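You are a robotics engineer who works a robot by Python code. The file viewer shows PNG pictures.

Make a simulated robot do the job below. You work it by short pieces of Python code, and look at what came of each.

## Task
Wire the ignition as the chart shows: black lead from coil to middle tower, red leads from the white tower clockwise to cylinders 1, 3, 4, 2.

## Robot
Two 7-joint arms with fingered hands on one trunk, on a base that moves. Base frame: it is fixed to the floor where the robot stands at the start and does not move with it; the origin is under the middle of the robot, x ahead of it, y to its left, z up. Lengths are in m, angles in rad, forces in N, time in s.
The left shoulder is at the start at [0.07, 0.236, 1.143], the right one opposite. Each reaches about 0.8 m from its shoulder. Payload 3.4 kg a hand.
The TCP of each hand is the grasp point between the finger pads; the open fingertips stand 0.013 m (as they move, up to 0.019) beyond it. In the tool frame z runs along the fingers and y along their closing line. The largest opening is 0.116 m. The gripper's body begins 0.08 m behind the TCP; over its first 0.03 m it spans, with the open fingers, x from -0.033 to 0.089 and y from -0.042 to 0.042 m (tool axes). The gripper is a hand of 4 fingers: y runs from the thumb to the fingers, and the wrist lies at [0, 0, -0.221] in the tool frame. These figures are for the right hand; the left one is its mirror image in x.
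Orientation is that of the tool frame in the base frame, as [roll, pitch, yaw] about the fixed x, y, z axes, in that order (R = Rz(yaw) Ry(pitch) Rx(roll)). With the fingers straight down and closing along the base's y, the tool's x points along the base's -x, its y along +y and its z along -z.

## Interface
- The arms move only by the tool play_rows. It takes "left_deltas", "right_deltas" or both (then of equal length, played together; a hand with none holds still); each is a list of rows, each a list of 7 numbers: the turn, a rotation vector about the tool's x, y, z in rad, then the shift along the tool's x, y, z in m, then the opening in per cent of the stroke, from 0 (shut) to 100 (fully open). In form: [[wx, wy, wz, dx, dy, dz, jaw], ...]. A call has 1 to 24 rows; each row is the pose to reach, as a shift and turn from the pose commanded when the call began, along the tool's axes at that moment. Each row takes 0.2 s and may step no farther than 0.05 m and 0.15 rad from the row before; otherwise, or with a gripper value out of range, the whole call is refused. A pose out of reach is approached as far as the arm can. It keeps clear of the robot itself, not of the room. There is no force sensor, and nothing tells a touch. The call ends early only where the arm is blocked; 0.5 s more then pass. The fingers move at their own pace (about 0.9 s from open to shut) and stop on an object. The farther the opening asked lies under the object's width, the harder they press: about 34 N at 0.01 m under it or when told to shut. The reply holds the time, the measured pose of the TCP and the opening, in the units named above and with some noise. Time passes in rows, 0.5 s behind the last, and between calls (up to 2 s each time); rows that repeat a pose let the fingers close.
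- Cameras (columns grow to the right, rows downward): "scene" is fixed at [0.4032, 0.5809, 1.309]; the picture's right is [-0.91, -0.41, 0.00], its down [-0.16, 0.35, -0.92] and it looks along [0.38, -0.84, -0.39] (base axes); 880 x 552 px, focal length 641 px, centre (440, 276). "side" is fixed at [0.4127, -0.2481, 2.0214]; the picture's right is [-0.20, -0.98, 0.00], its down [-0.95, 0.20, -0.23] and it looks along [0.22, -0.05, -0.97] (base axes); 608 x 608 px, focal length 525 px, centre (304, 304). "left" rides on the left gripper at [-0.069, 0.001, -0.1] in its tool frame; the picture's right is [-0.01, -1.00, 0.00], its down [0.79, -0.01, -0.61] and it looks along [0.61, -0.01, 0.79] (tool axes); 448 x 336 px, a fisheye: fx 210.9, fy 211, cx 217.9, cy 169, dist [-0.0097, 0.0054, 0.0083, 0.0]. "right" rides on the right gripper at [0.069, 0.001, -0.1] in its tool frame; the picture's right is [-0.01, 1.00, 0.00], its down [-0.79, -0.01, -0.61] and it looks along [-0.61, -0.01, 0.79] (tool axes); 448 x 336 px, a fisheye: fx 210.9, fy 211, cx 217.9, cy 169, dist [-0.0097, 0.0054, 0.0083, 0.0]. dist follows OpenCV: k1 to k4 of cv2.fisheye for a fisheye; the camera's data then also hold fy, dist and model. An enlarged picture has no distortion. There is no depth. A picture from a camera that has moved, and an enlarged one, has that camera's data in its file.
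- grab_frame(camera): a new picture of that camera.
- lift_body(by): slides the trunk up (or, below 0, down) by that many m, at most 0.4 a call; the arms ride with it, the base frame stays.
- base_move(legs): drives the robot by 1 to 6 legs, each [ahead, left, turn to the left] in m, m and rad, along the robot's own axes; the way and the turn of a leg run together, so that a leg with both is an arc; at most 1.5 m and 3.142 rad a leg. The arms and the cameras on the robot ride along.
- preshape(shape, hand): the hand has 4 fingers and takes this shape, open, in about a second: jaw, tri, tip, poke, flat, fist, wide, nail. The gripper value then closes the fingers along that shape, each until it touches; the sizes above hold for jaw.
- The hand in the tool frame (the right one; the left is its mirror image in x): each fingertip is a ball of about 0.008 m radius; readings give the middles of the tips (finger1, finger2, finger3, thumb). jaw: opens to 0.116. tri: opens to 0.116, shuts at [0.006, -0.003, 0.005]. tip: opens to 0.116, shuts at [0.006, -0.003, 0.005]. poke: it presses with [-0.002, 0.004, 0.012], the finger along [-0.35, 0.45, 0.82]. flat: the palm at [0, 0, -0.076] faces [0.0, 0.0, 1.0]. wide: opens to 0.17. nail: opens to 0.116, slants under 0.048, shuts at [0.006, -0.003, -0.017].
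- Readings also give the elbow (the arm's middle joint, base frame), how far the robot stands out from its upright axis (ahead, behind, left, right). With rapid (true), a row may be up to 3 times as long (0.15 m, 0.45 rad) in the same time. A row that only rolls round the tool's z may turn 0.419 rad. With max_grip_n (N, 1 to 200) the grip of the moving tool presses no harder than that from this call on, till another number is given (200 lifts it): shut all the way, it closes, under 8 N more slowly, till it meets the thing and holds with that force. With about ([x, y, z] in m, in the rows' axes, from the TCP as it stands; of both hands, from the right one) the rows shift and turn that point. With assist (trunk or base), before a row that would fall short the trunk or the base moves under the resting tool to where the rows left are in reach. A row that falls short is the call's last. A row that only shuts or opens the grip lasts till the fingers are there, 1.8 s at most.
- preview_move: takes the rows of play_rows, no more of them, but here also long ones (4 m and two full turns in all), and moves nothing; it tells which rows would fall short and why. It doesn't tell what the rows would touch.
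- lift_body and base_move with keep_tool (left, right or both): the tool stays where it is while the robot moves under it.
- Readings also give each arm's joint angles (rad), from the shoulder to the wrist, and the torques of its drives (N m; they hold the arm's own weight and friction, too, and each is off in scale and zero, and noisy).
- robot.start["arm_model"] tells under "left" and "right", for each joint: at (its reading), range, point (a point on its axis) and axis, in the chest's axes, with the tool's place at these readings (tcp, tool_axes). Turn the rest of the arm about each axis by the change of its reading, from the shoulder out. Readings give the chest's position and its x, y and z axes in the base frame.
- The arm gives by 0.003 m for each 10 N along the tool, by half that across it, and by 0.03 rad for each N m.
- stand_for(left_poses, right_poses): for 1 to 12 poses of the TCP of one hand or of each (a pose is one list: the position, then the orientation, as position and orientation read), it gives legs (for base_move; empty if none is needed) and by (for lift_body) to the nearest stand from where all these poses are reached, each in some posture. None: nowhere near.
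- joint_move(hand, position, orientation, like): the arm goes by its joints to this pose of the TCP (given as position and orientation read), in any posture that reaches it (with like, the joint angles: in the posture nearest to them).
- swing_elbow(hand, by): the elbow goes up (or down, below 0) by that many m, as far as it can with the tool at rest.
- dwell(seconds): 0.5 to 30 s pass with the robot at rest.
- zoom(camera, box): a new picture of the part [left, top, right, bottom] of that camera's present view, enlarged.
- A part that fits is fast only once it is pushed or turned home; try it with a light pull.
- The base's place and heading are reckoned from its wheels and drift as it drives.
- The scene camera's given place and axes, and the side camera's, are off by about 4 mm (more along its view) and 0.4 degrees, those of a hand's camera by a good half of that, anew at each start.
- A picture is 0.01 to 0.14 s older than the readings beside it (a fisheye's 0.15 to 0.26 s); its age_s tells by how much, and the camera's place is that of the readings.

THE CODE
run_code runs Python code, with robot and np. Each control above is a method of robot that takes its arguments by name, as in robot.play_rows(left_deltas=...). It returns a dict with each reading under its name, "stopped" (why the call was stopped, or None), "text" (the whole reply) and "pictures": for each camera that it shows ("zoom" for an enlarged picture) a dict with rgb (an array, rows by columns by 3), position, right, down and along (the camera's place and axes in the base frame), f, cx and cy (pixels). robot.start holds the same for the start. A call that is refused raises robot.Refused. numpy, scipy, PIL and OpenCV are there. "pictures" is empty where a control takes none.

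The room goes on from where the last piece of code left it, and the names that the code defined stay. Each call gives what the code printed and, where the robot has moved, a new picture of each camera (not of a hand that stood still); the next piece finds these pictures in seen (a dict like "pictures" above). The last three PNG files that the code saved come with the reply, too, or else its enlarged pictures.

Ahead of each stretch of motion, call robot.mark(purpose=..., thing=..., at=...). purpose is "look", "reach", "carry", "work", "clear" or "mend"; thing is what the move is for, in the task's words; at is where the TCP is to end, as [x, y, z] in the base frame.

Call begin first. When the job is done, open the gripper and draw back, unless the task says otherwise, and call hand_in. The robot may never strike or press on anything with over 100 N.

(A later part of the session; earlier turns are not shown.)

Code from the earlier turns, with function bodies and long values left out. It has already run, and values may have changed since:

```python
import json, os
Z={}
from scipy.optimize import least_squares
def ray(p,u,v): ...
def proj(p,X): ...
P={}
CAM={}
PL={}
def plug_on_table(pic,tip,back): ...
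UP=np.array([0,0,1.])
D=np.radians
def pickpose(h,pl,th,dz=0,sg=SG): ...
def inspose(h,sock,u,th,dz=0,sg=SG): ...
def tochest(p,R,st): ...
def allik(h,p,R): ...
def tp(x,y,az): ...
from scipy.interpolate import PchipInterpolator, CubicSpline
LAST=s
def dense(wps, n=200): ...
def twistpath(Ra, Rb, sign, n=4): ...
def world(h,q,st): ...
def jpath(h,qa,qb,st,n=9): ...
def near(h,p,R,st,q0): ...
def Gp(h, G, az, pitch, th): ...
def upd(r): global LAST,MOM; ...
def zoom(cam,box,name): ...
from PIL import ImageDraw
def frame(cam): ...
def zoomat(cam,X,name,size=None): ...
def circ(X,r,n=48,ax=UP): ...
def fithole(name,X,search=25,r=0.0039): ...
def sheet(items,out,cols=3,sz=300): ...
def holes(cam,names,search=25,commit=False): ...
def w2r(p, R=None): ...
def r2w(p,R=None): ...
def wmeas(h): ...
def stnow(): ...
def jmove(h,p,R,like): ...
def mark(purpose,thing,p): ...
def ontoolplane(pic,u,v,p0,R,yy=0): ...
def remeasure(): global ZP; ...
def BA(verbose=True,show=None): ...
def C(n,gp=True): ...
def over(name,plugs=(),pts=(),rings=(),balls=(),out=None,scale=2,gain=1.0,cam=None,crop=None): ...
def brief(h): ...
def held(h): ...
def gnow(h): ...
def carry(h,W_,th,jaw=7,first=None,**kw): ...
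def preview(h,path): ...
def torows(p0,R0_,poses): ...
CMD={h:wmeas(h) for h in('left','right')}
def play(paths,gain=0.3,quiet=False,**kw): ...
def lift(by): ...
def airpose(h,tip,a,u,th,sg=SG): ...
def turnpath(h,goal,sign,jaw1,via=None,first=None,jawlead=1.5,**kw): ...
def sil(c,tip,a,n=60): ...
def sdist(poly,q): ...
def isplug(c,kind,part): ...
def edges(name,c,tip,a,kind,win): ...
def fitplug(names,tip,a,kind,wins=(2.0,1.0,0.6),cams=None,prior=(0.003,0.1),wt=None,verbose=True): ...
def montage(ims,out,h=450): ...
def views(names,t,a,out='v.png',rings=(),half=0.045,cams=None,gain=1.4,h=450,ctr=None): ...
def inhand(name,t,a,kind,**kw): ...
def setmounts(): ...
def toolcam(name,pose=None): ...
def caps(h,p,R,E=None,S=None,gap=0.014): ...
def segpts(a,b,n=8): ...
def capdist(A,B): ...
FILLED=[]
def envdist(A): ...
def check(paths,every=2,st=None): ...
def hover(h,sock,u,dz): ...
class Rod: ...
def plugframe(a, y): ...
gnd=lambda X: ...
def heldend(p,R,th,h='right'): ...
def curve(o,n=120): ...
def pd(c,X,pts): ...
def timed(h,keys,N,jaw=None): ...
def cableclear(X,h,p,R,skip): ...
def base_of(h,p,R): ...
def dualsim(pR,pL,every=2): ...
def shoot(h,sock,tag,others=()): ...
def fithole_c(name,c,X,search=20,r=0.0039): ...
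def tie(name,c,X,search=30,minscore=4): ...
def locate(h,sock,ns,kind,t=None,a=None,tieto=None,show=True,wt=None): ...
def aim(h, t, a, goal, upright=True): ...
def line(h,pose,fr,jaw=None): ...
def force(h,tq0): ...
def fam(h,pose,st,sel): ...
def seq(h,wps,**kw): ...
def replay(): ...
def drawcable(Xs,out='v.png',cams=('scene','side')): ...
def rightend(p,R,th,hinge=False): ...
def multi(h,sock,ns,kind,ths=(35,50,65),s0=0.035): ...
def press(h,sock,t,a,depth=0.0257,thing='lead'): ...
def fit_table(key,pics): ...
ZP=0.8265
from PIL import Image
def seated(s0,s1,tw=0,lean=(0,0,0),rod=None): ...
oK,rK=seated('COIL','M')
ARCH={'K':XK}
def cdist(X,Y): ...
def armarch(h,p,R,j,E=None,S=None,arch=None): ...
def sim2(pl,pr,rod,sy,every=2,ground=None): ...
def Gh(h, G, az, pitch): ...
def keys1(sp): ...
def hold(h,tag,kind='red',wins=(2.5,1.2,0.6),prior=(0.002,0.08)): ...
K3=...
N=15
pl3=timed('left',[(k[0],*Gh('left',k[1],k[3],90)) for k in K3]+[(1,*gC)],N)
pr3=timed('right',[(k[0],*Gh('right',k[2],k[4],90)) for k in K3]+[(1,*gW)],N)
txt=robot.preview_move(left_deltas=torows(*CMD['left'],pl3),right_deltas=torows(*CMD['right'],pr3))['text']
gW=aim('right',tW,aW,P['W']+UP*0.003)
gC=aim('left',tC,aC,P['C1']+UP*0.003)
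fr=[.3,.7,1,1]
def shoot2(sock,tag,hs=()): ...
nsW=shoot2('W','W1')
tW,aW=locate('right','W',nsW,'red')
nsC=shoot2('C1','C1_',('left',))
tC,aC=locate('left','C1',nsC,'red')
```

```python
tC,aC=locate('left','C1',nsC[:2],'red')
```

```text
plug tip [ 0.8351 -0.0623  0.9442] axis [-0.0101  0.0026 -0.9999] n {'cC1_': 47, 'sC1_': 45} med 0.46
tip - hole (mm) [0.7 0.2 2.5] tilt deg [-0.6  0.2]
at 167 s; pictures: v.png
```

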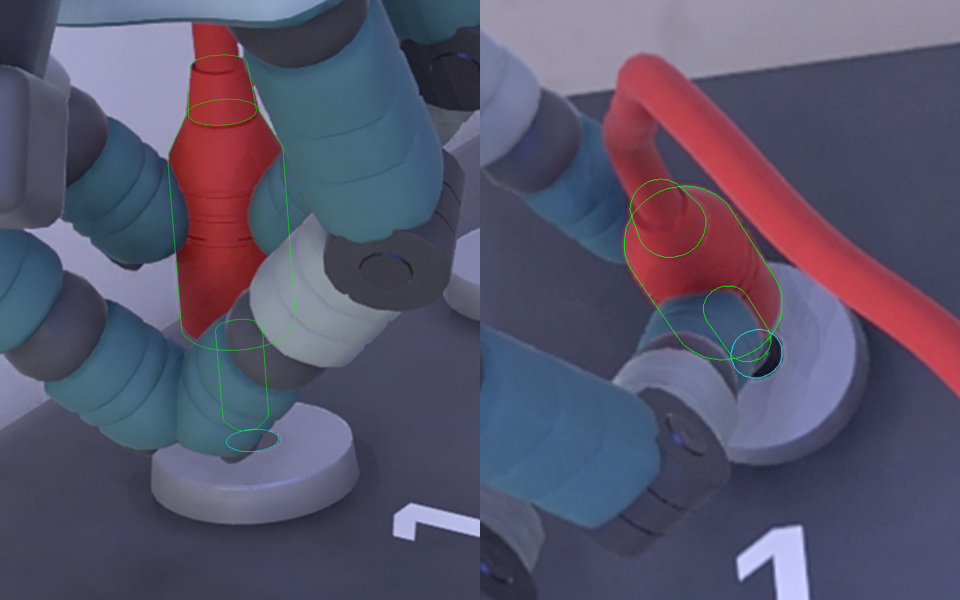

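```python
tqR=press('right','W',tW,aW,thing='red lead into the white tower')
nsW=shoot2('W','W2');t_,a_=locate('right','W',nsW,'red',t=P['W']-UP*0.016,a=-UP);Image.open('v.png').save('vW.png')
nsC=shoot2('C1','C2_');tC,aC=locate('left','C1',nsC,'red',t=tC,a=aC);Image.open('v.png').save('vC.png');os.remove('v.png')
```

```text
err [-0.0017  0.0006  0.0057] [ 0.0079 -0.013   0.0042]
right t 168.7 p [ 0.6132 -0.1693  0.958 ] rpy [ 3.137  0.873 -2.871] gap 0.0051 q [ 0.571  0.073 -1.642  1.627 -0.305 -1.372 -0.098] tq [0.16, -0.44, -0.75, -0.31, 1.95, 0.33, 0.04] chest z 1.3729
  tips [[0.0183, 0.0042, 0.0033], [-0.0186, 0.0144, 0.0034], [-0.0187, -0.0118, 0.0041], [0.0188, -0.0036, 0.0019]]
force on hand [ 3.8142 -3.2609 20.4587]
plug tip [ 0.6307 -0.1655  0.9308] axis [ 0.0091 -0.0048 -0.9999] n {'cW2': 67, 'sW2': 58} med 0.31
tip - hole (mm) [  0.3   0.1 -16.8] tilt deg [ 0.5 -0.3]
plug tip [ 0.8339 -0.0626  0.9442] axis [-0.0136  0.01   -0.9999] n {'cC2_': 49, 'sC2_': 48} med 0.45
tip - hole (mm) [-0.4 -0.1  2.5] tilt deg [-0.8  0.6]
at 169 s; pictures: scene, right, side, vW.png, vC.png
```

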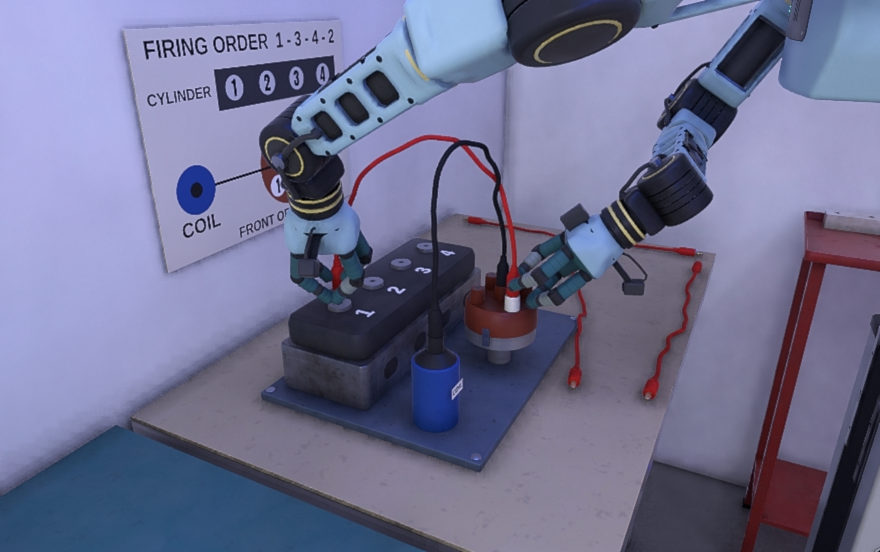

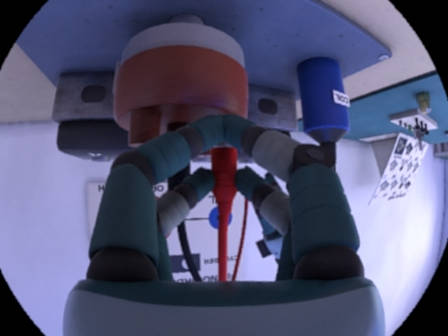

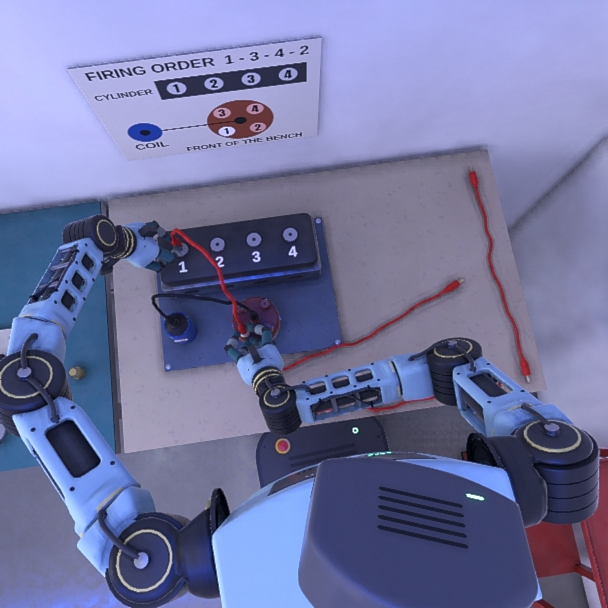

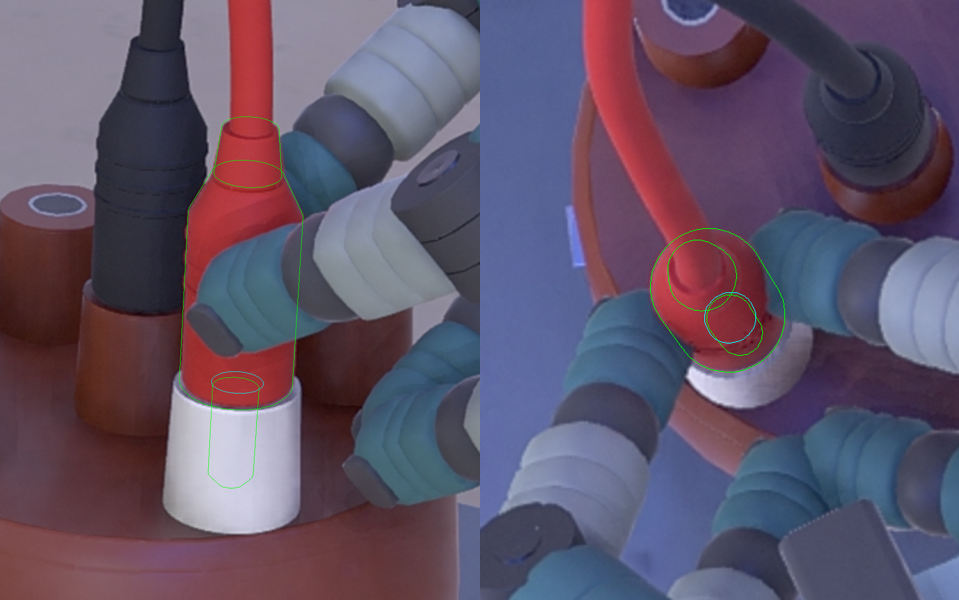

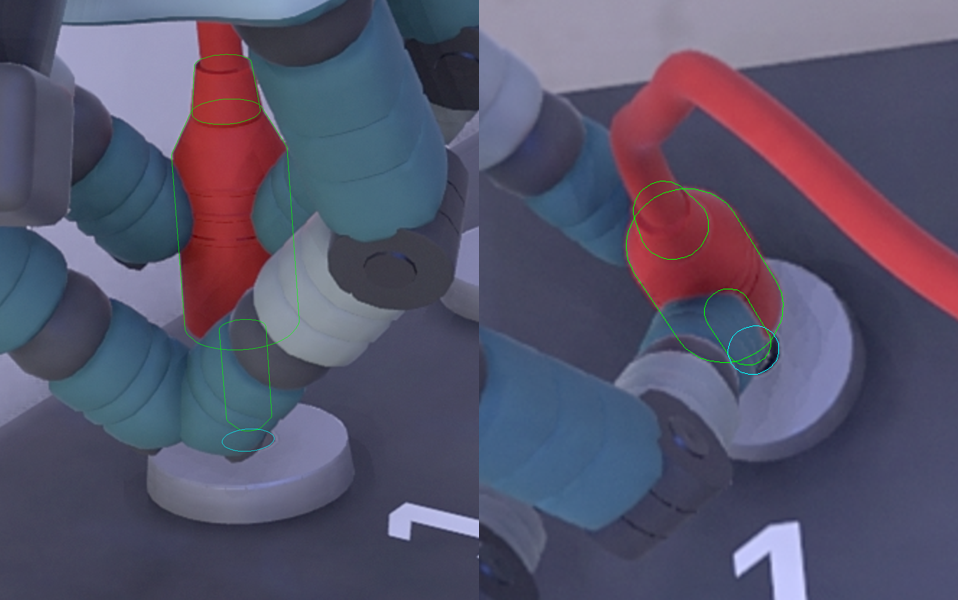

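```python
FILLED.append('W')
tqL=press('left','C1',tC,aC,thing='red lead into cylinder 1')
nsC=shoot2('C1','C3_',('left',));t_,a_=locate('left','C1',nsC[:2],'red',t=P['C1']-UP*0.016,a=-UP)
Image.fromarray(Z[nsC[2]]['rgb']).save('l.png')
```

```text
err [ 0.0004 -0.0006  0.0065] [-0.0082 -0.0117 -0.0002]
left t 170.6 p [ 0.8261 -0.0394  0.9583] rpy [-3.137 -0.433 -1.203] gap 0.0049 q [ 1.309  0.634 -1.901  0.892  2.183 -0.852 -2.794] tq [5.56, -0.93, 0.01, -0.47, -0.77, -0.36, -0.06] chest z 1.3739
  tips [[-0.0189, 0.0053, 0.0036], [0.019, 0.012, 0.0043], [0.0197, -0.0124, 0.0039], [-0.0187, -0.0035, 0.0022]]
force on hand [-2.5166  1.5562 18.729 ]
plug tip [ 0.8341 -0.0624  0.9253] axis [ 0.0008  0.0118 -0.9999] n {'cC3_': 40, 'sC3_': 47} med 0.37
tip - hole (mm) [ -0.2   0.1 -16.4] tilt deg [0.  0.7]
at 171 s; pictures: scene, left, side, v.png, l.png
```

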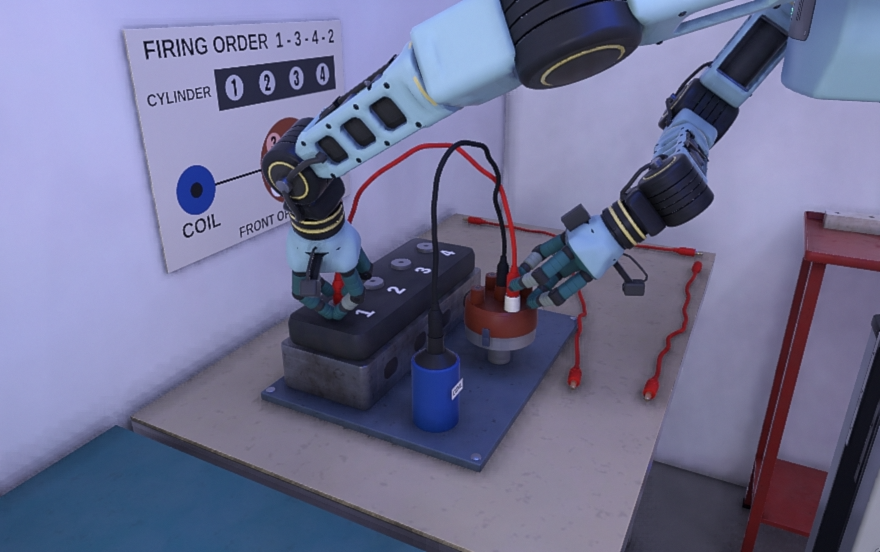

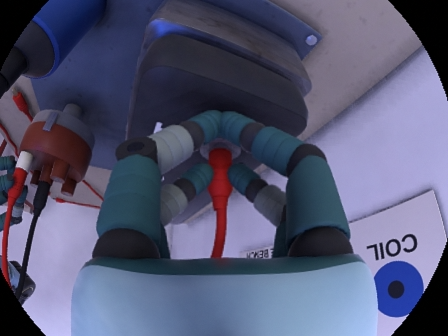

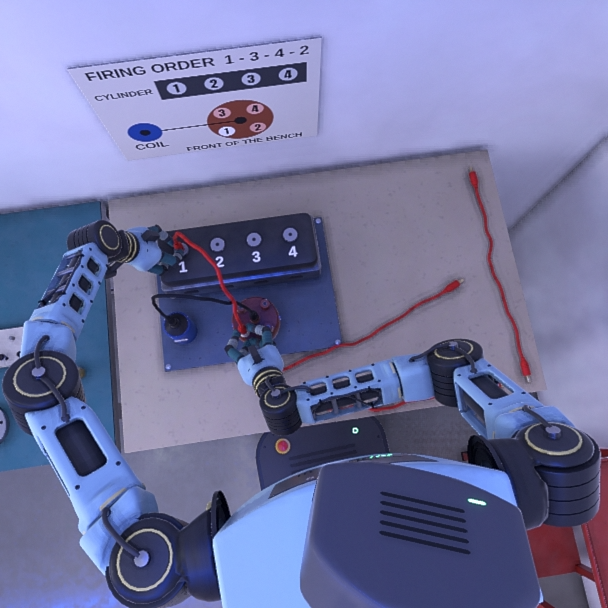

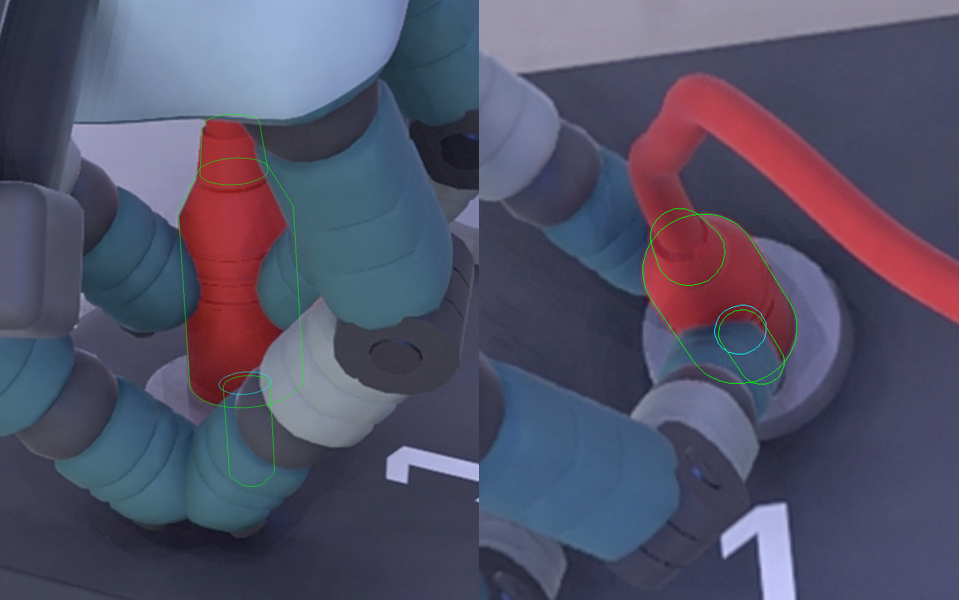

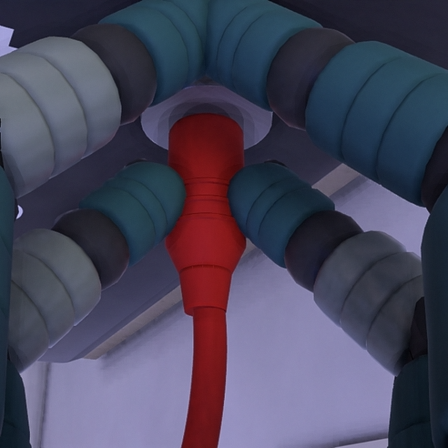

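```python
FILLED.append('C1')
mark('work','red lead for cylinder 1 (light pull)',CMD['right'][0]+UP*0.0105)
r=play({h:[(CMD[h][0]+UP*z,CMD[h][1],0) for z in(0.005,0.009,0.0105)] for h in CMD},gain=0,quiet=True)
print('R',force('right',tqR),'L',force('left',tqL))
nsW=shoot2('W','W4');t_,a_=locate('right','W',nsW,'red',t=P['W']-UP*0.016,a=-UP);Image.open('v.png').save('vW.png')
nsC=shoot2('C1','C4_');t_,a_=locate('left','C1',nsC,'red',t=P['C1']-UP*0.016,a=-UP);Image.open('v.png').save('vC.png');os.remove('v.png')
```

```text
err [-0.0013 -0.0002 -0.0019] [-0.0003 -0.0016 -0.0002]
err [-0.0008  0.0005 -0.0024] [-0.003   0.0016 -0.0005]
R [-2.9358 -0.6128 -4.9105] L [-1.4444 -0.5552 -2.2989]
plug tip [ 0.6308 -0.1657  0.9308] axis [ 0.0037 -0.004  -1.    ] n {'cW4': 64, 'sW4': 57} med 0.08
tip - hole (mm) [  0.4  -0.1 -16.7] tilt deg [ 0.2 -0.2]
plug tip [ 0.8341 -0.0624  0.9253] axis [-0.0047  0.0091 -0.9999] n {'cC4_': 39, 'sC4_': 46} med 0.32
tip - hole (mm) [ -0.2   0.1 -16.3] tilt deg [-0.3  0.5]
at 172 s; pictures: scene, side, vW.png, vC.png
```

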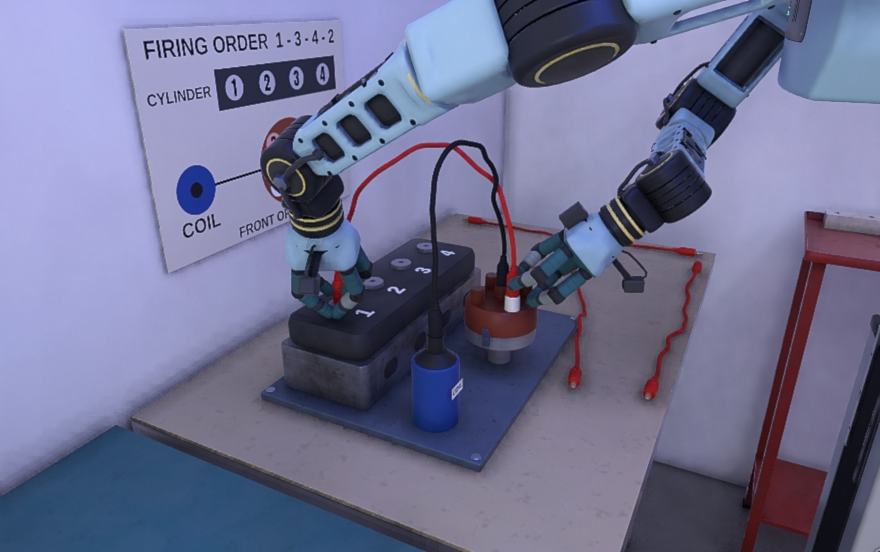

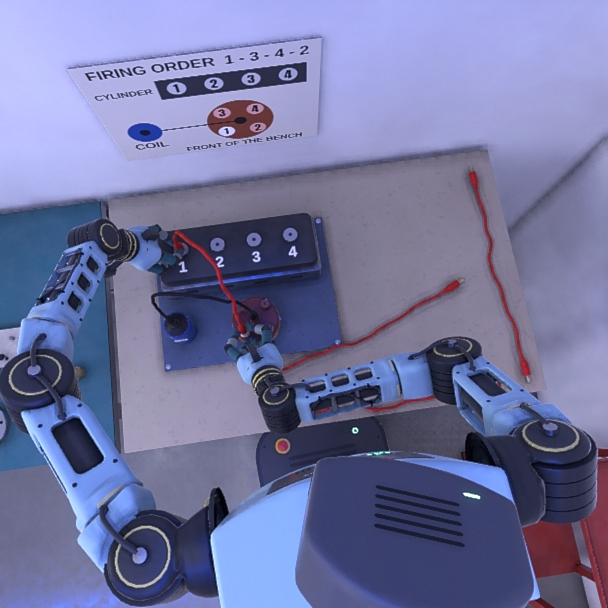

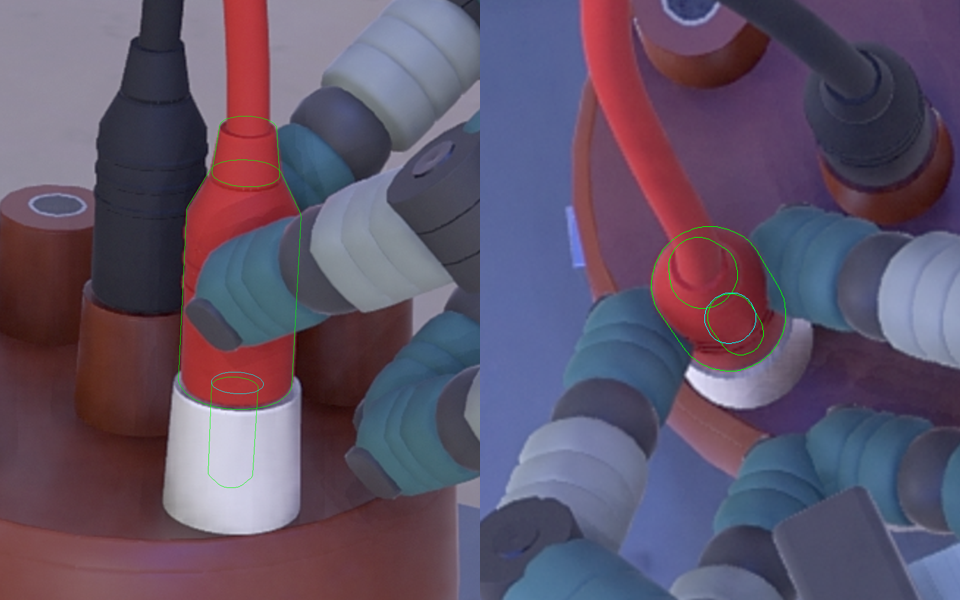

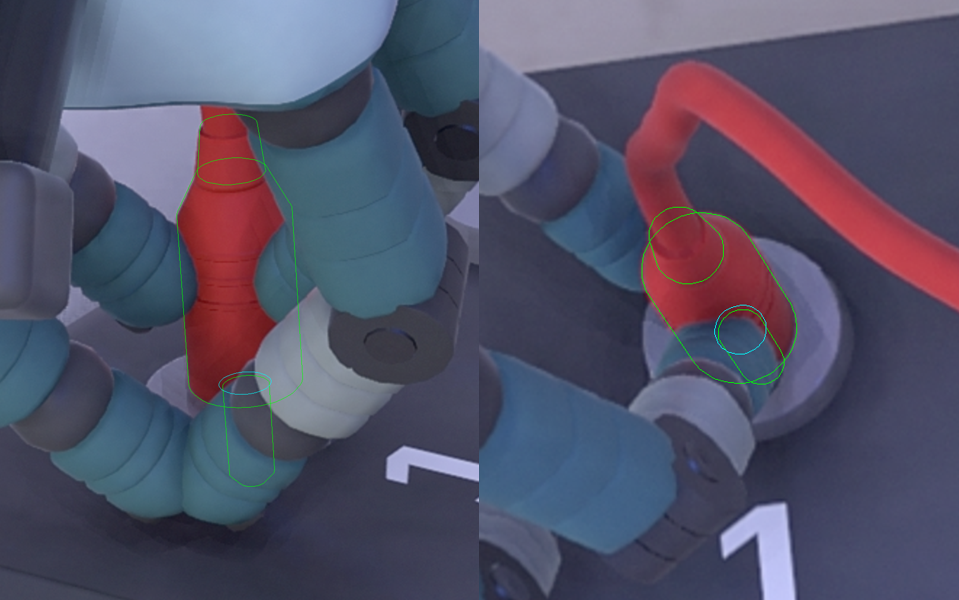

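```python
zoom('scene',[540,340,690,434],'cAl');zoom('side',[410,250,490,330],'sAr');zoom('side',[470,330,550,410],'sCr')
```

```text
at 172 s; pictures: cAl.png, sAr.png, sCr.png
```

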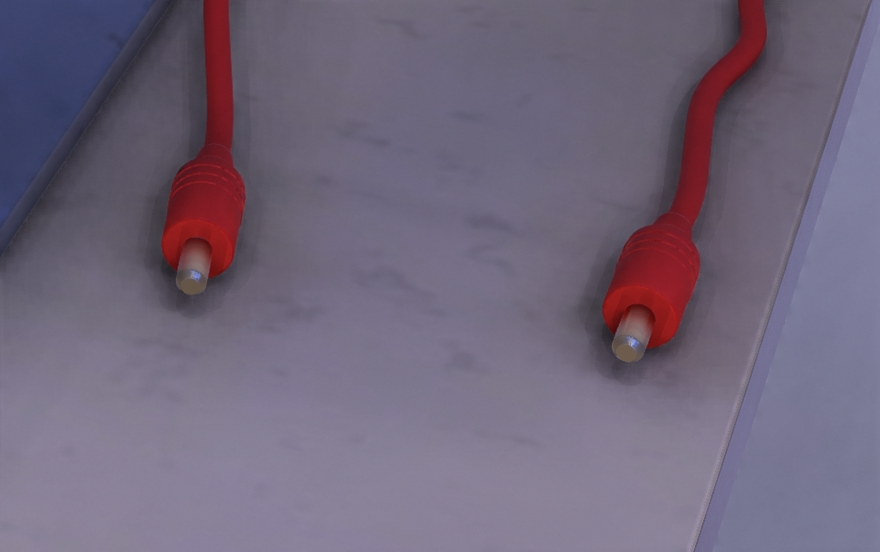

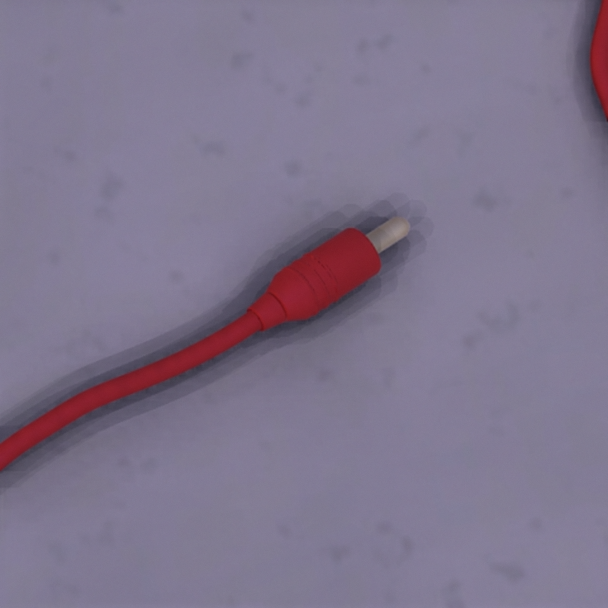

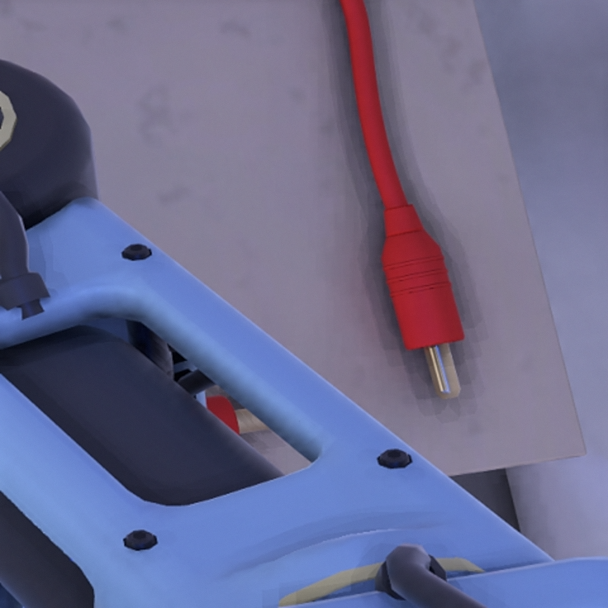

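```python
def setpl(key,pic,tip,back):
    PL[key]=plug_on_table(pic,tip,back);t,a=fit_table(key,[pic]);o=C(pic)['position'];m=t-0.025*a;m=o+(m-o)*(ZP-o[2])/(m[2]-o[2]);a=a*[1,1,0];a/=np.linalg.norm(a)
    PL[key]=dict(tip=m+0.025*a,a=a,az=np.degrees(np.arctan2(a[1],a[0])));print(key,PL[key])
setpl('Al','cAl',(192,282),(218,150));setpl('Cl','cAl',(628,349),(680,218));setpl('Ar','sAr',(409,223),(255,320))
o1,r1=seated('W','C1',tw=0);ARCH['1']=curve(o1)
Xs=[ARCH['1']]
for tw in(-70,70):
    Xs.append(curve(seated('W','C1',tw=tw)[0]))
drawcable(Xs[2:]+[ARCH['K']],'v1.png');drawcable(Xs[1:2],'v2.png')
print({k:v for k,v in LAST.items() if 'stand' in k or 'out' in k})
```

```text
plug tip [ 0.5407 -0.1672  0.8241] axis [-0.1285  0.9917  0.0091] n {'cAl': 85} med 0.4
Al [ 0.0007 -0.0023 -0.0024] 97.4 97.3
Al {'tip': array([ 0.5399, -0.163 ,  0.8265]), 'a': array([-0.1285,  0.9917,  0.    ]), 'az': np.float64(97.38327521756409)}
plug tip [ 0.4452 -0.1799  0.8242] axis [0.054  0.9984 0.0151] n {'cAl': 85} med 0.51
Cl [ 0.0003 -0.0023 -0.0023] 86.9 86.3
Cl {'tip': array([ 0.445 , -0.1756,  0.8265]), 'a': array([0.054 , 0.9985, 0.    ]), 'az': np.float64(86.90621702325205)}
plug tip [ 0.6745 -0.6893  0.8184] axis [ 0.3629 -0.9317 -0.018 ] n {'sAr': 145} med 0.19
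Ar [ 0.002  -0.0017 -0.0081] -68.7 -69.4
Ar {'tip': array([ 0.6729, -0.6867,  0.8265]), 'a': array([ 0.3629, -0.9318, -0.    ]), 'az': np.float64(-68.71999163145465)}
{"left joints allow a turn about the tool's z of": [0.175, -5.934], "right joints allow a turn about the tool's z of": [2.793, -3.84], 'stands out': [0.649, 0.263, 0.449, 0.295]}
at 172 s; pictures: v1.png, v2.png
```

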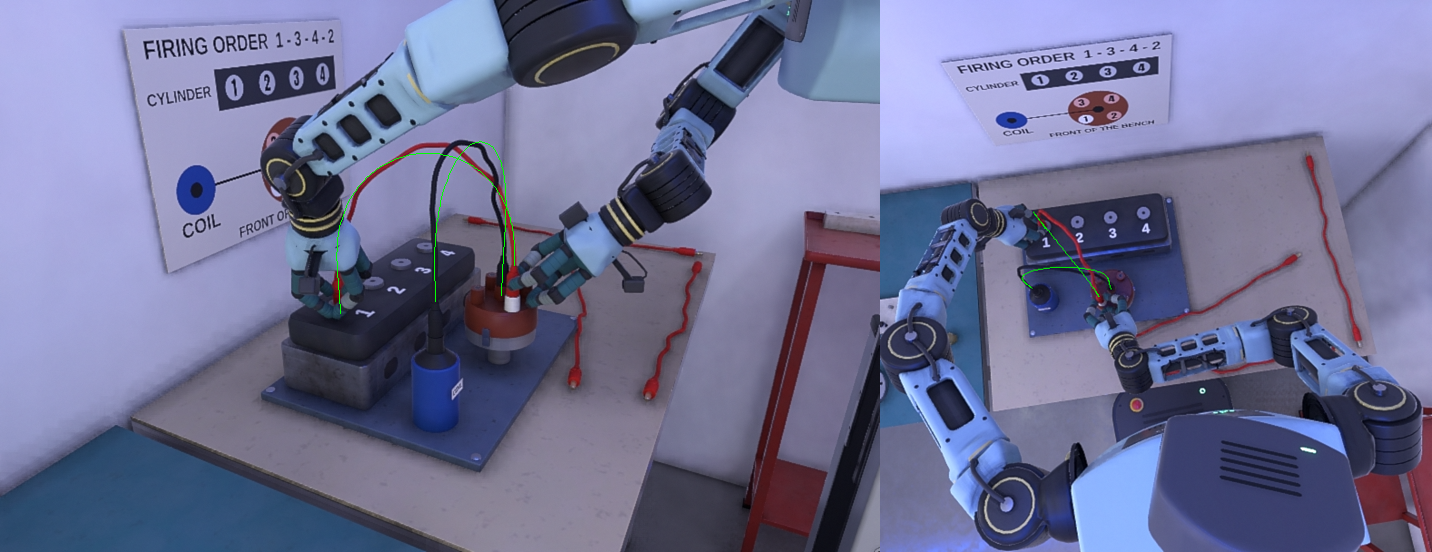

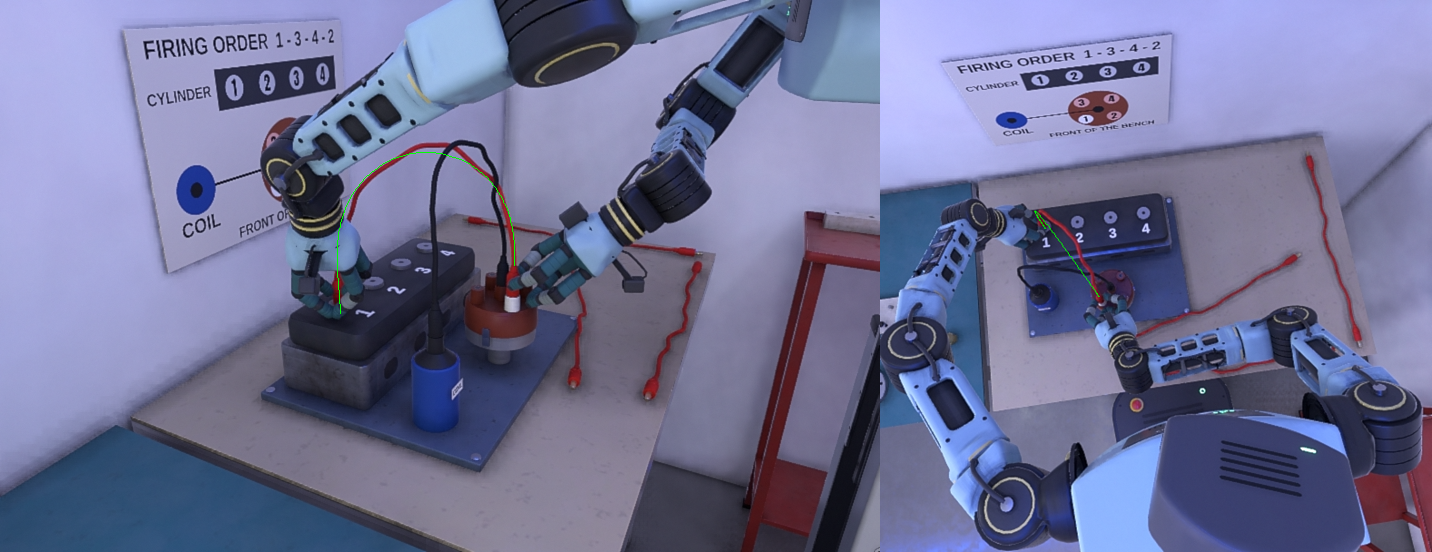

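```python
zoom('scene',[330,120,570,270],'cX');zoom('side',[150,215,280,345],'sX')
```

```text
at 172 s; pictures: cX.png, sX.png
```

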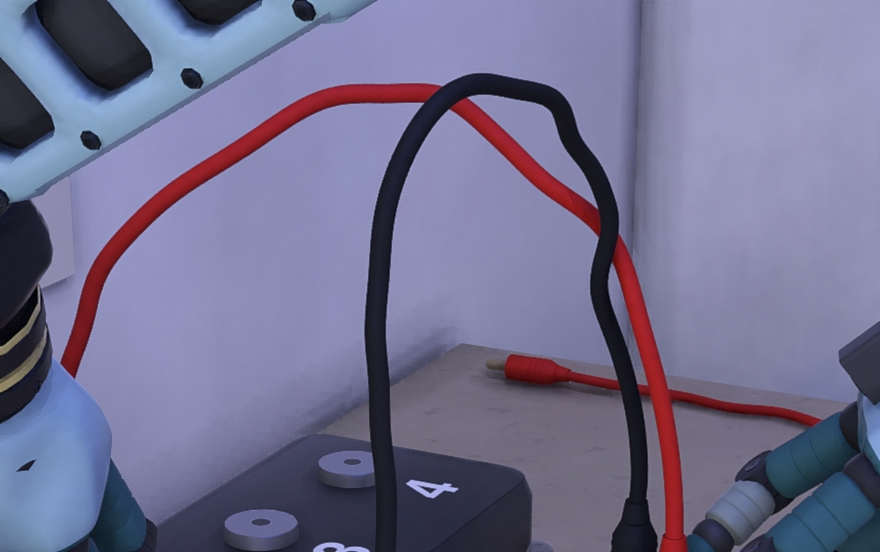

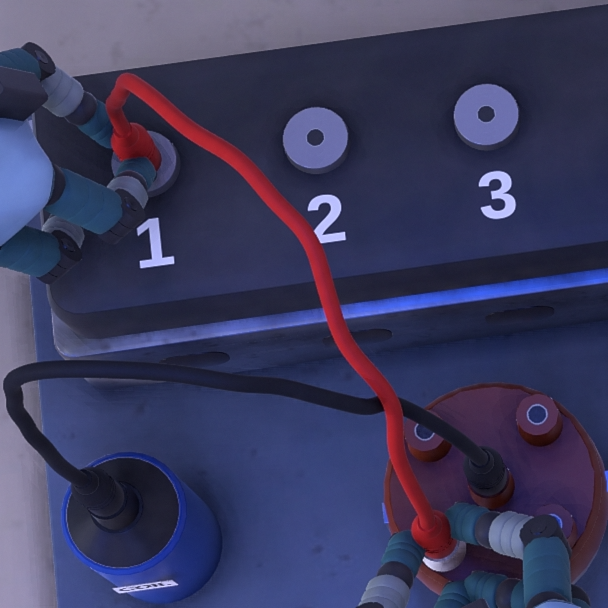

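```python
def resamp(p,n):
    p=np.array(p,float);d=np.r_[0,np.cumsum(np.linalg.norm(np.diff(p,axis=0),axis=1))];return PchipInterpolator(d,p)(np.linspace(0,d[-1],n))
def fitcurve(X0,views_,n=14,L=0.43,smooth=1.0):
    # X0: rough 3D curve; views_: [(pic, polyline)] ; ends fixed
    K=resamp(X0,n);cams=[(C(v[0]),resamp(v[1],max(12,3*len(v[1])))) for v in views_]
    def full(x): return CubicSpline(np.arange(n),np.vstack([K[0],K[1:-1]+x.reshape(-1,3),K[-1]]))(np.linspace(0,n-1,200))
    def res(x):
        X=full(x);r=[]
        for c,pts in cams:
            uv=proj(c,X);sc=np.linalg.norm(X[100]-c['position'])/c['f'];a,b=uv[:-1],uv[1:];ab=b-a
            t=np.clip(((pts[:,None]-a)*ab).sum(2)/((ab**2).sum(1)+1e-9),0,1);r+=list(np.linalg.norm(a+t[...,None]*ab-pts[:,None],axis=2).min(1)*sc/0.001)
        Kx=np.vstack([K[0],K[1:-1]+x.reshape(-1,3),K[-1]]);seg=np.linalg.norm(np.diff(Kx,axis=0),axis=1)
        return np.r_[r,(seg-L/(n-1))/0.002,smooth*np.diff(np.vstack([[0,0,0],x.reshape(-1,3),[0,0,0]]),2,axis=0).ravel()/0.006]
    o=least_squares(res,np.zeros(3*(n-2)),x_scale=0.01,max_nfev=40);X=full(o.x);print('rms',np.sqrt((o.fun**2).mean()).round(2),'len',np.linalg.norm(np.diff(X,axis=0),axis=1).sum().round(3),'apex',X[X[:,2].argmax()].round(3));return resamp(X,120)
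def withplugs(X,s0,s1): return np.vstack([P[s0]+UP*0.02,X,P[s1]+UP*0.02])
A1=fitcurve(resamp(o1['X'][:-1],60),[('cX',[(675,535),(665,420),(645,340),(620,255),(595,218),(545,180),(490,130),(440,96),(390,94),(325,98),(260,140),(180,187),(110,255),(85,315),(70,370)]),('sX',[(428,515),(400,460),(392,405),(372,373),(335,320),(308,240),(240,163),(185,130),(130,80),(116,100),(120,125)])])
AK=fitcurve(resamp(oK['X'][:-1],60),[('cX',[(385,550),(380,420),(376,320),(385,210),(410,140),(445,97),(490,84),(545,95),(572,140),(600,180),(609,225),(600,290),(625,375),(637,440),(638,500)]),('sX',[(90,485),(45,450),(15,410),(14,378),(60,370),(150,373),(260,382),(340,402),(390,404),(440,425),(480,458)])])
ARCH['1']=A1;ARCH['K']=AK;print(A1[::10].round(3));print(AK[::10].round(3))
```

```text
rms 0.58 len 0.429 apex [ 0.735 -0.143  1.142]
rms 0.57 len 0.428 apex [ 0.672 -0.077  1.162]
[[ 0.63  -0.166  0.99 ]
 [ 0.635 -0.166  1.026]
 [ 0.644 -0.165  1.06 ]
 [ 0.659 -0.168  1.093]
 [ 0.683 -0.157  1.117]
 [ 0.711 -0.152  1.138]
 [ 0.743 -0.137  1.142]
 [ 0.768 -0.115  1.129]
 [ 0.794 -0.099  1.11 ]
 [ 0.814 -0.086  1.083]
 [ 0.821 -0.075  1.05 ]
 [ 0.829 -0.067  1.016]]
[[ 0.679 -0.024  0.99 ]
 [ 0.679 -0.023  1.026]
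 [ 0.68  -0.023  1.062]
 [ 0.682 -0.026  1.098]
 [ 0.684 -0.035  1.132]
 [ 0.677 -0.057  1.159]
 [ 0.669 -0.091  1.161]
 [ 0.663 -0.123  1.145]
 [ 0.657 -0.147  1.12 ]
 [ 0.66  -0.164  1.089]
 [ 0.66  -0.177  1.055]
 [ 0.655 -0.189  1.022]]
at 172 s; pictures: none, as the robot has not moved
```

```python
for th in(40,46,52,58):
    for u in(-25,-15,-5,5,15):
        p0=inspose('right','T3',u,th,0);p1=inspose('right','T3',u,th,0.035)
        print(th,u,envdist(caps('right',*p0)),envdist(caps('right',*p0,gap=0.0195)),armarch('right',*p0,0),armarch('right',*p1,0))
def marg(h,pose,s):
    Q,m,E=allik(h,*tochest(*pose,s));return round(float(m.max()),2) if len(m) else -1
for th in(42,50,58):
  for u in(-15,-5):
    print('th',th,'u',u)
    for bx,by,hd in[(0.231,-0.293,0),(0.28,-0.293,0),(0.33,-0.293,0),(0.38,-0.293,0),(0.28,-0.2,0),(0.33,-0.2,0),(0.231,-0.293,20),(0.28,-0.293,20),(0.28,-0.35,30),(0.33,-0.4,30)]:
        print('  ',(bx,by,hd),[min(marg('right',inspose('right','T3',u,th,dz),(bx,by,D(hd),z)) for dz in(-0.01,0.04)) for z in(1.2,1.25,1.3,1.37,1.43)])
```

```text
40 -25 (0.004, 'tip', 'cap') (0.0016, 'tip', 'plugM') (0.015, 'tip', 'K') (0.012, 'tip', 'K')
40 -15 (0.004, 'tip', 'cap') (0.004, 'tip', 'cap') (0.019, 'tip', 'K') (0.013, 'tip', 'K')
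40 -5 (0.0043, 'tip', 'cap') (0.004, 'tip', 'cap') (0.022, 'tip', 'K') (0.016, 'tip', 'K')
40 5 (0.005, 'tip', 'cap') (0.0044, 'tip', 'cap') (0.019, 'wrist', '1') (0.018, 'tip', 'K')
40 15 (0.0058, 'tip', 'cap') (0.0054, 'tip', 'cap') (-0.006, 'wrist', '1') (0.001, 'neck', '1')
46 -25 (0.0047, 'tip', 'plugM') (0.0016, 'tip', 'plugM') (0.014, 'tip', 'K') (0.011, 'tip', 'K')
46 -15 (0.007, 'tip', 'cap') (0.0044, 'tip', 'plugM') (0.018, 'tip', 'K') (0.013, 'tip', 'K')
46 -5 (0.0077, 'tip', 'cap') (0.007, 'tip', 'cap') (0.021, 'tip', 'K') (0.016, 'tip', 'K')
46 5 (0.0086, 'tip', 'cap') (0.0078, 'tip', 'cap') (0.013, 'wrist', '1') (0.018, 'tip', 'K')
46 15 (0.0094, 'tip', 'T3') (0.0092, 'tip', 'cap') (-0.01, 'wrist', '1') (-0.002, 'neck', '1')
52 -25 (0.0042, 'tip', 'plugM') (0.0015, 'tip', 'plugM') (0.013, 'tip', 'K') (0.011, 'tip', 'K')
52 -15 (0.0073, 'tip', 'plugM') (0.0044, 'tip', 'plugM') (0.017, 'tip', 'K') (0.013, 'tip', 'K')
52 -5 (0.0095, 'tip', 'plugM') (0.0076, 'tip', 'plugM') (0.021, 'tip', 'K') (0.015, 'tip', 'K')
52 5 (0.0118, 'tip', 'plugM') (0.0109, 'tip', 'plugM') (0.008, 'wrist', '1') (0.012, 'neck', '1')
52 15 (0.0118, 'tip', 'T3') (0.0132, 'tip', 'cap') (-0.012, 'wrist', '1') (-0.006, 'neck', '1')
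58 -25 (0.0035, 'tip', 'plugM') (0.0011, 'tip', 'plugM') (0.011, 'tip', 'K') (0.01, 'tip', 'K')
58 -15 (0.0069, 'tip', 'plugM') (0.0043, 'tip', 'plugM') (0.016, 'tip', 'K') (0.013, 'tip', 'K')
58 -5 (0.0094, 'tip', 'plugM') (0.0075, 'tip', 'plugM') (0.017, 'wrist', '1') (0.015, 'tip', 'K')
58 5 (0.0117, 'tip', 'plugM') (0.0109, 'tip', 'plugM') (0.002, 'wrist', '1') (0.003, 'neck', '1')
58 15 (0.0137, 'tip', 'T3') (0.0143, 'tip', 'plugM') (-0.013, 'wrist', '1') (-0.012, 'neck', '1')
th 42 u -15
   (0.231, -0.293, 0) [-1, -1, -1, -1, -1]
   (0.28, -0.293, 0) [-1, -1, -1, -1, -1]
   (0.33, -0.293, 0) [0.2, 0.11, -1, -1, -1]
   (0.38, -0.293, 0) [0.35, 0.32, 0.25, 0.01, -1]
   (0.28, -0.2, 0) [0.27, 0.26, -1, -1, -1]
   (0.33, -0.2, 0) [0.45, 0.48, 0.44, 0.28, -1]
   (0.231, -0.293, 20) [0.32, 0.34, -1, -1, -1]
   (0.28, -0.293, 20) [0.49, 0.53, 0.54, 0.36, -1]
   (0.28, -0.35, 30) [0.56, 0.59, 0.62, 0.56, -1]
   (0.33, -0.4, 30) [0.66, 0.68, 0.67, 0.51, -1]
th 42 u -5
   (0.231, -0.293, 0) [-1, -1, -1, -1, -1]
   (0.28, -0.293, 0) [-1, -1, -1, -1, -1]
   (0.33, -0.293, 0) [-1, -1, -1, -1, -1]
   (0.38, -0.293, 0) [0.2, 0.15, 0.05, -1, -1]
   (0.28, -0.2, 0) [0.09, -1, -1, -1, -1]
   (0.33, -0.2, 0) [0.33, 0.34, 0.29, -1, -1]
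   (0.231, -0.293, 20) [-1, -1, -1, -1, -1]
   (0.28, -0.293, 20) [0.36, 0.39, 0.39, -1, -1]
   (0.28, -0.35, 30) [0.43, 0.45, 0.47, -1, -1]
   (0.33, -0.4, 30) [0.52, 0.53, 0.5, -1, -1]
th 50 u -15
   (0.231, -0.293, 0) [-1, -1, -1, -1, -1]
   (0.28, -0.293, 0) [-1, -1, -1, -1, -1]
   (0.33, -0.293, 0) [0.27, 0.22, 0.14, -1, -1]
   (0.38, -0.293, 0) [0.38, 0.36, 0.31, 0.2, -1]
   (0.28, -0.2, 0) [0.4, 0.4, 0.35, -1, -1]
   (0.33, -0.2, 0) [0.53, 0.55, 0.53, 0.44, 0.19]
   (0.231, -0.293, 20) [0.43, 0.48, 0.49, -1, -1]
   (0.28, -0.293, 20) [0.56, 0.59, 0.63, 0.6, -1]
   (0.28, -0.35, 30) [0.6, 0.65, 0.66, 0.7, 0.39]
   (0.33, -0.4, 30) [0.68, 0.72, 0.71, 0.61, 0.39]
th 50 u -5
   (0.231, -0.293, 0) [-1, -1, -1, -1, -1]
   (0.28, -0.293, 0) [-1, -1, -1, -1, -1]
   (0.33, -0.293, 0) [0.11, 0.04, -1, -1, -1]
   (0.38, -0.293, 0) [0.26, 0.23, 0.18, -1, -1]
   (0.28, -0.2, 0) [0.27, 0.27, 0.14, -1, -1]
   (0.33, -0.2, 0) [0.43, 0.44, 0.41, 0.3, -1]
   (0.231, -0.293, 20) [0.29, 0.34, -1, -1, -1]
   (0.28, -0.293, 20) [0.44, 0.5, 0.51, 0.43, -1]
   (0.28, -0.35, 30) [0.5, 0.53, 0.57, 0.55, -1]
   (0.33, -0.4, 30) [0.57, 0.62, 0.59, 0.44, -1]
th 58 u -15
   (0.231, -0.293, 0) [-1, -1, -1, -1, -1]
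   (0.28, -0.293, 0) [0.14, 0.07, -1, -1, -1]
   (0.33, -0.293, 0) [0.31, 0.29, 0.24, 0.1, -1]
   (0.38, -0.293, 0) [0.39, 0.38, 0.35, 0.28, 0.15]
   (0.28, -0.2, 0) [0.48, 0.49, 0.46, 0.34, -1]
   (0.33, -0.2, 0) [0.57, 0.6, 0.59, 0.52, 0.41]
   (0.231, -0.293, 20) [0.5, 0.56, 0.58, 0.51, -1]
   (0.28, -0.293, 20) [0.59, 0.65, 0.67, 0.68, 0.54]
   (0.28, -0.35, 30) [0.63, 0.68, 0.71, 0.77, 0.65]
   (0.33, -0.4, 30) [0.7, 0.74, 0.74, 0.65, 0.52]
th 58 u -5
   (0.231, -0.293, 0) [-1, -1, -1, -1, -1]
   (0.28, -0.293, 0) [-1, -1, -1, -1, -1]
   (0.33, -0.293, 0) [0.2, 0.16, 0.1, -1, -1]
   (0.38, -0.293, 0) [0.3, 0.28, 0.25, 0.16, -1]
   (0.28, -0.2, 0) [0.38, 0.39, 0.35, 0.16, -1]
   (0.33, -0.2, 0) [0.49, 0.51, 0.49, 0.43, 0.28]
   (0.231, -0.293, 20) [0.42, 0.46, 0.51, -1, -1]
   (0.28, -0.293, 20) [0.53, 0.57, 0.59, 0.57, 0.38]
   (0.28, -0.35, 30) [0.55, 0.61, 0.62, 0.67, 0.5]
   (0.33, -0.4, 30) [0.62, 0.64, 0.63, 0.54, 0.35]
at 172 s; pictures: none, as the robot has not moved
```

```python
zoom('scene',[420,260,620,386],'cD');c=C('cD');im=Image.fromarray(Z['cD']['rgb']).copy();d=ImageDraw.Draw(im)
for r_,z in((0.048,0.9275),(0.051,0.895),(0.051,0.875),(0.017,0.831)):
    q=np.array([[P['M'][0]+r_*np.cos(t),P['M'][1]+r_*np.sin(t),z] for t in np.linspace(0,2*np.pi,60)]);d.line([tuple(v) for v in proj(c,q)],fill='lime')
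im.save('v.png');os.remove('cD.png')
n=frame('scene');c=C(n)
for uv in((808,550),(866,322)):
    o,dr=ray(c,*uv)
    print([ (o+dr*(y-o[1])/dr[1]).round(3) for y in(-0.2955,-0.23,-0.2)])
for th in(44,50):
    print(th,[envdist(caps('right',*pickpose('right',PL['Al'],th,dz),gap=g)) for g in(0.014,0.021) for dz in(0.004,0.03)])
```

```text
[array([ 0.196, -0.296,  0.557]), array([ 0.212, -0.23 ,  0.613]), array([ 0.219, -0.2  ,  0.639])]
[array([ 0.207, -0.296,  0.934]), array([ 0.222, -0.23 ,  0.962]), array([ 0.229, -0.2  ,  0.975])]
44 [(0.0019, 'prox', 'cap'), (0.0019, 'prox', 'cap'), (-0.0025, 'prox', 'cap'), (-0.0025, 'prox', 'cap')]
50 [(0.0022, 'prox', 'cap'), (0.0022, 'prox', 'cap'), (-0.0031, 'prox', 'cap'), (-0.0031, 'prox', 'cap')]
at 172 s; pictures: v.png
```

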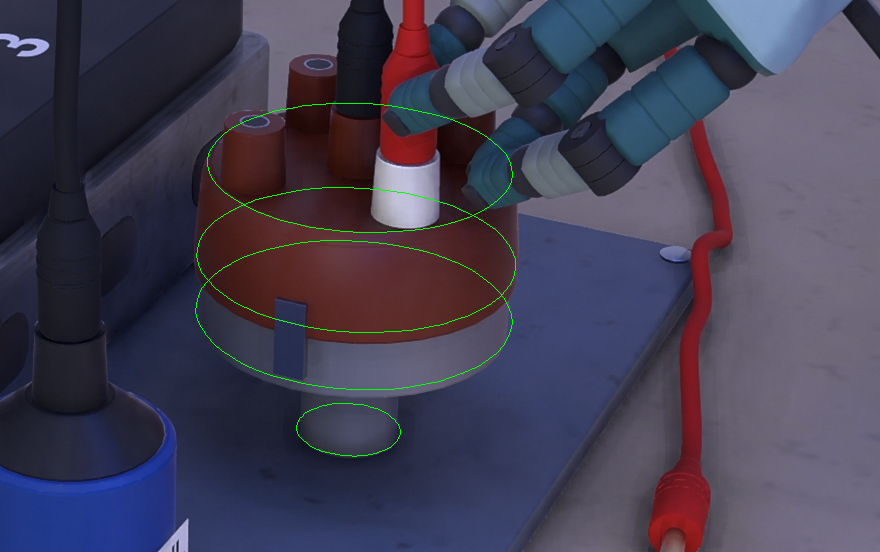

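```python
pp=robot.start['pictures'];Image.fromarray(np.hstack([pp['left']['rgb'],pp['right']['rgb']])).resize((1792,672),Image.BICUBIC).save('v.png')
print([ (k,CAM[k],np.round(Z[k]['position'],2).tolist()) for k in Z if CAM[k] in('left','right') and Z[k]['position'][0]<0.42][:20])
```

```text
[('r_floor', 'right', [0.22, -0.37, 1.28]), ('r_fing', 'right', [0.22, -0.37, 1.28]), ('r_dist', 'right', [0.22, -0.37, 1.28]), ('r_cyl', 'right', [0.22, -0.37, 1.28]), ('r_pl', 'right', [0.22, -0.37, 1.28]), ('r_K', 'right', [0.22, -0.37, 1.28])]
at 172 s; pictures: v.png
```

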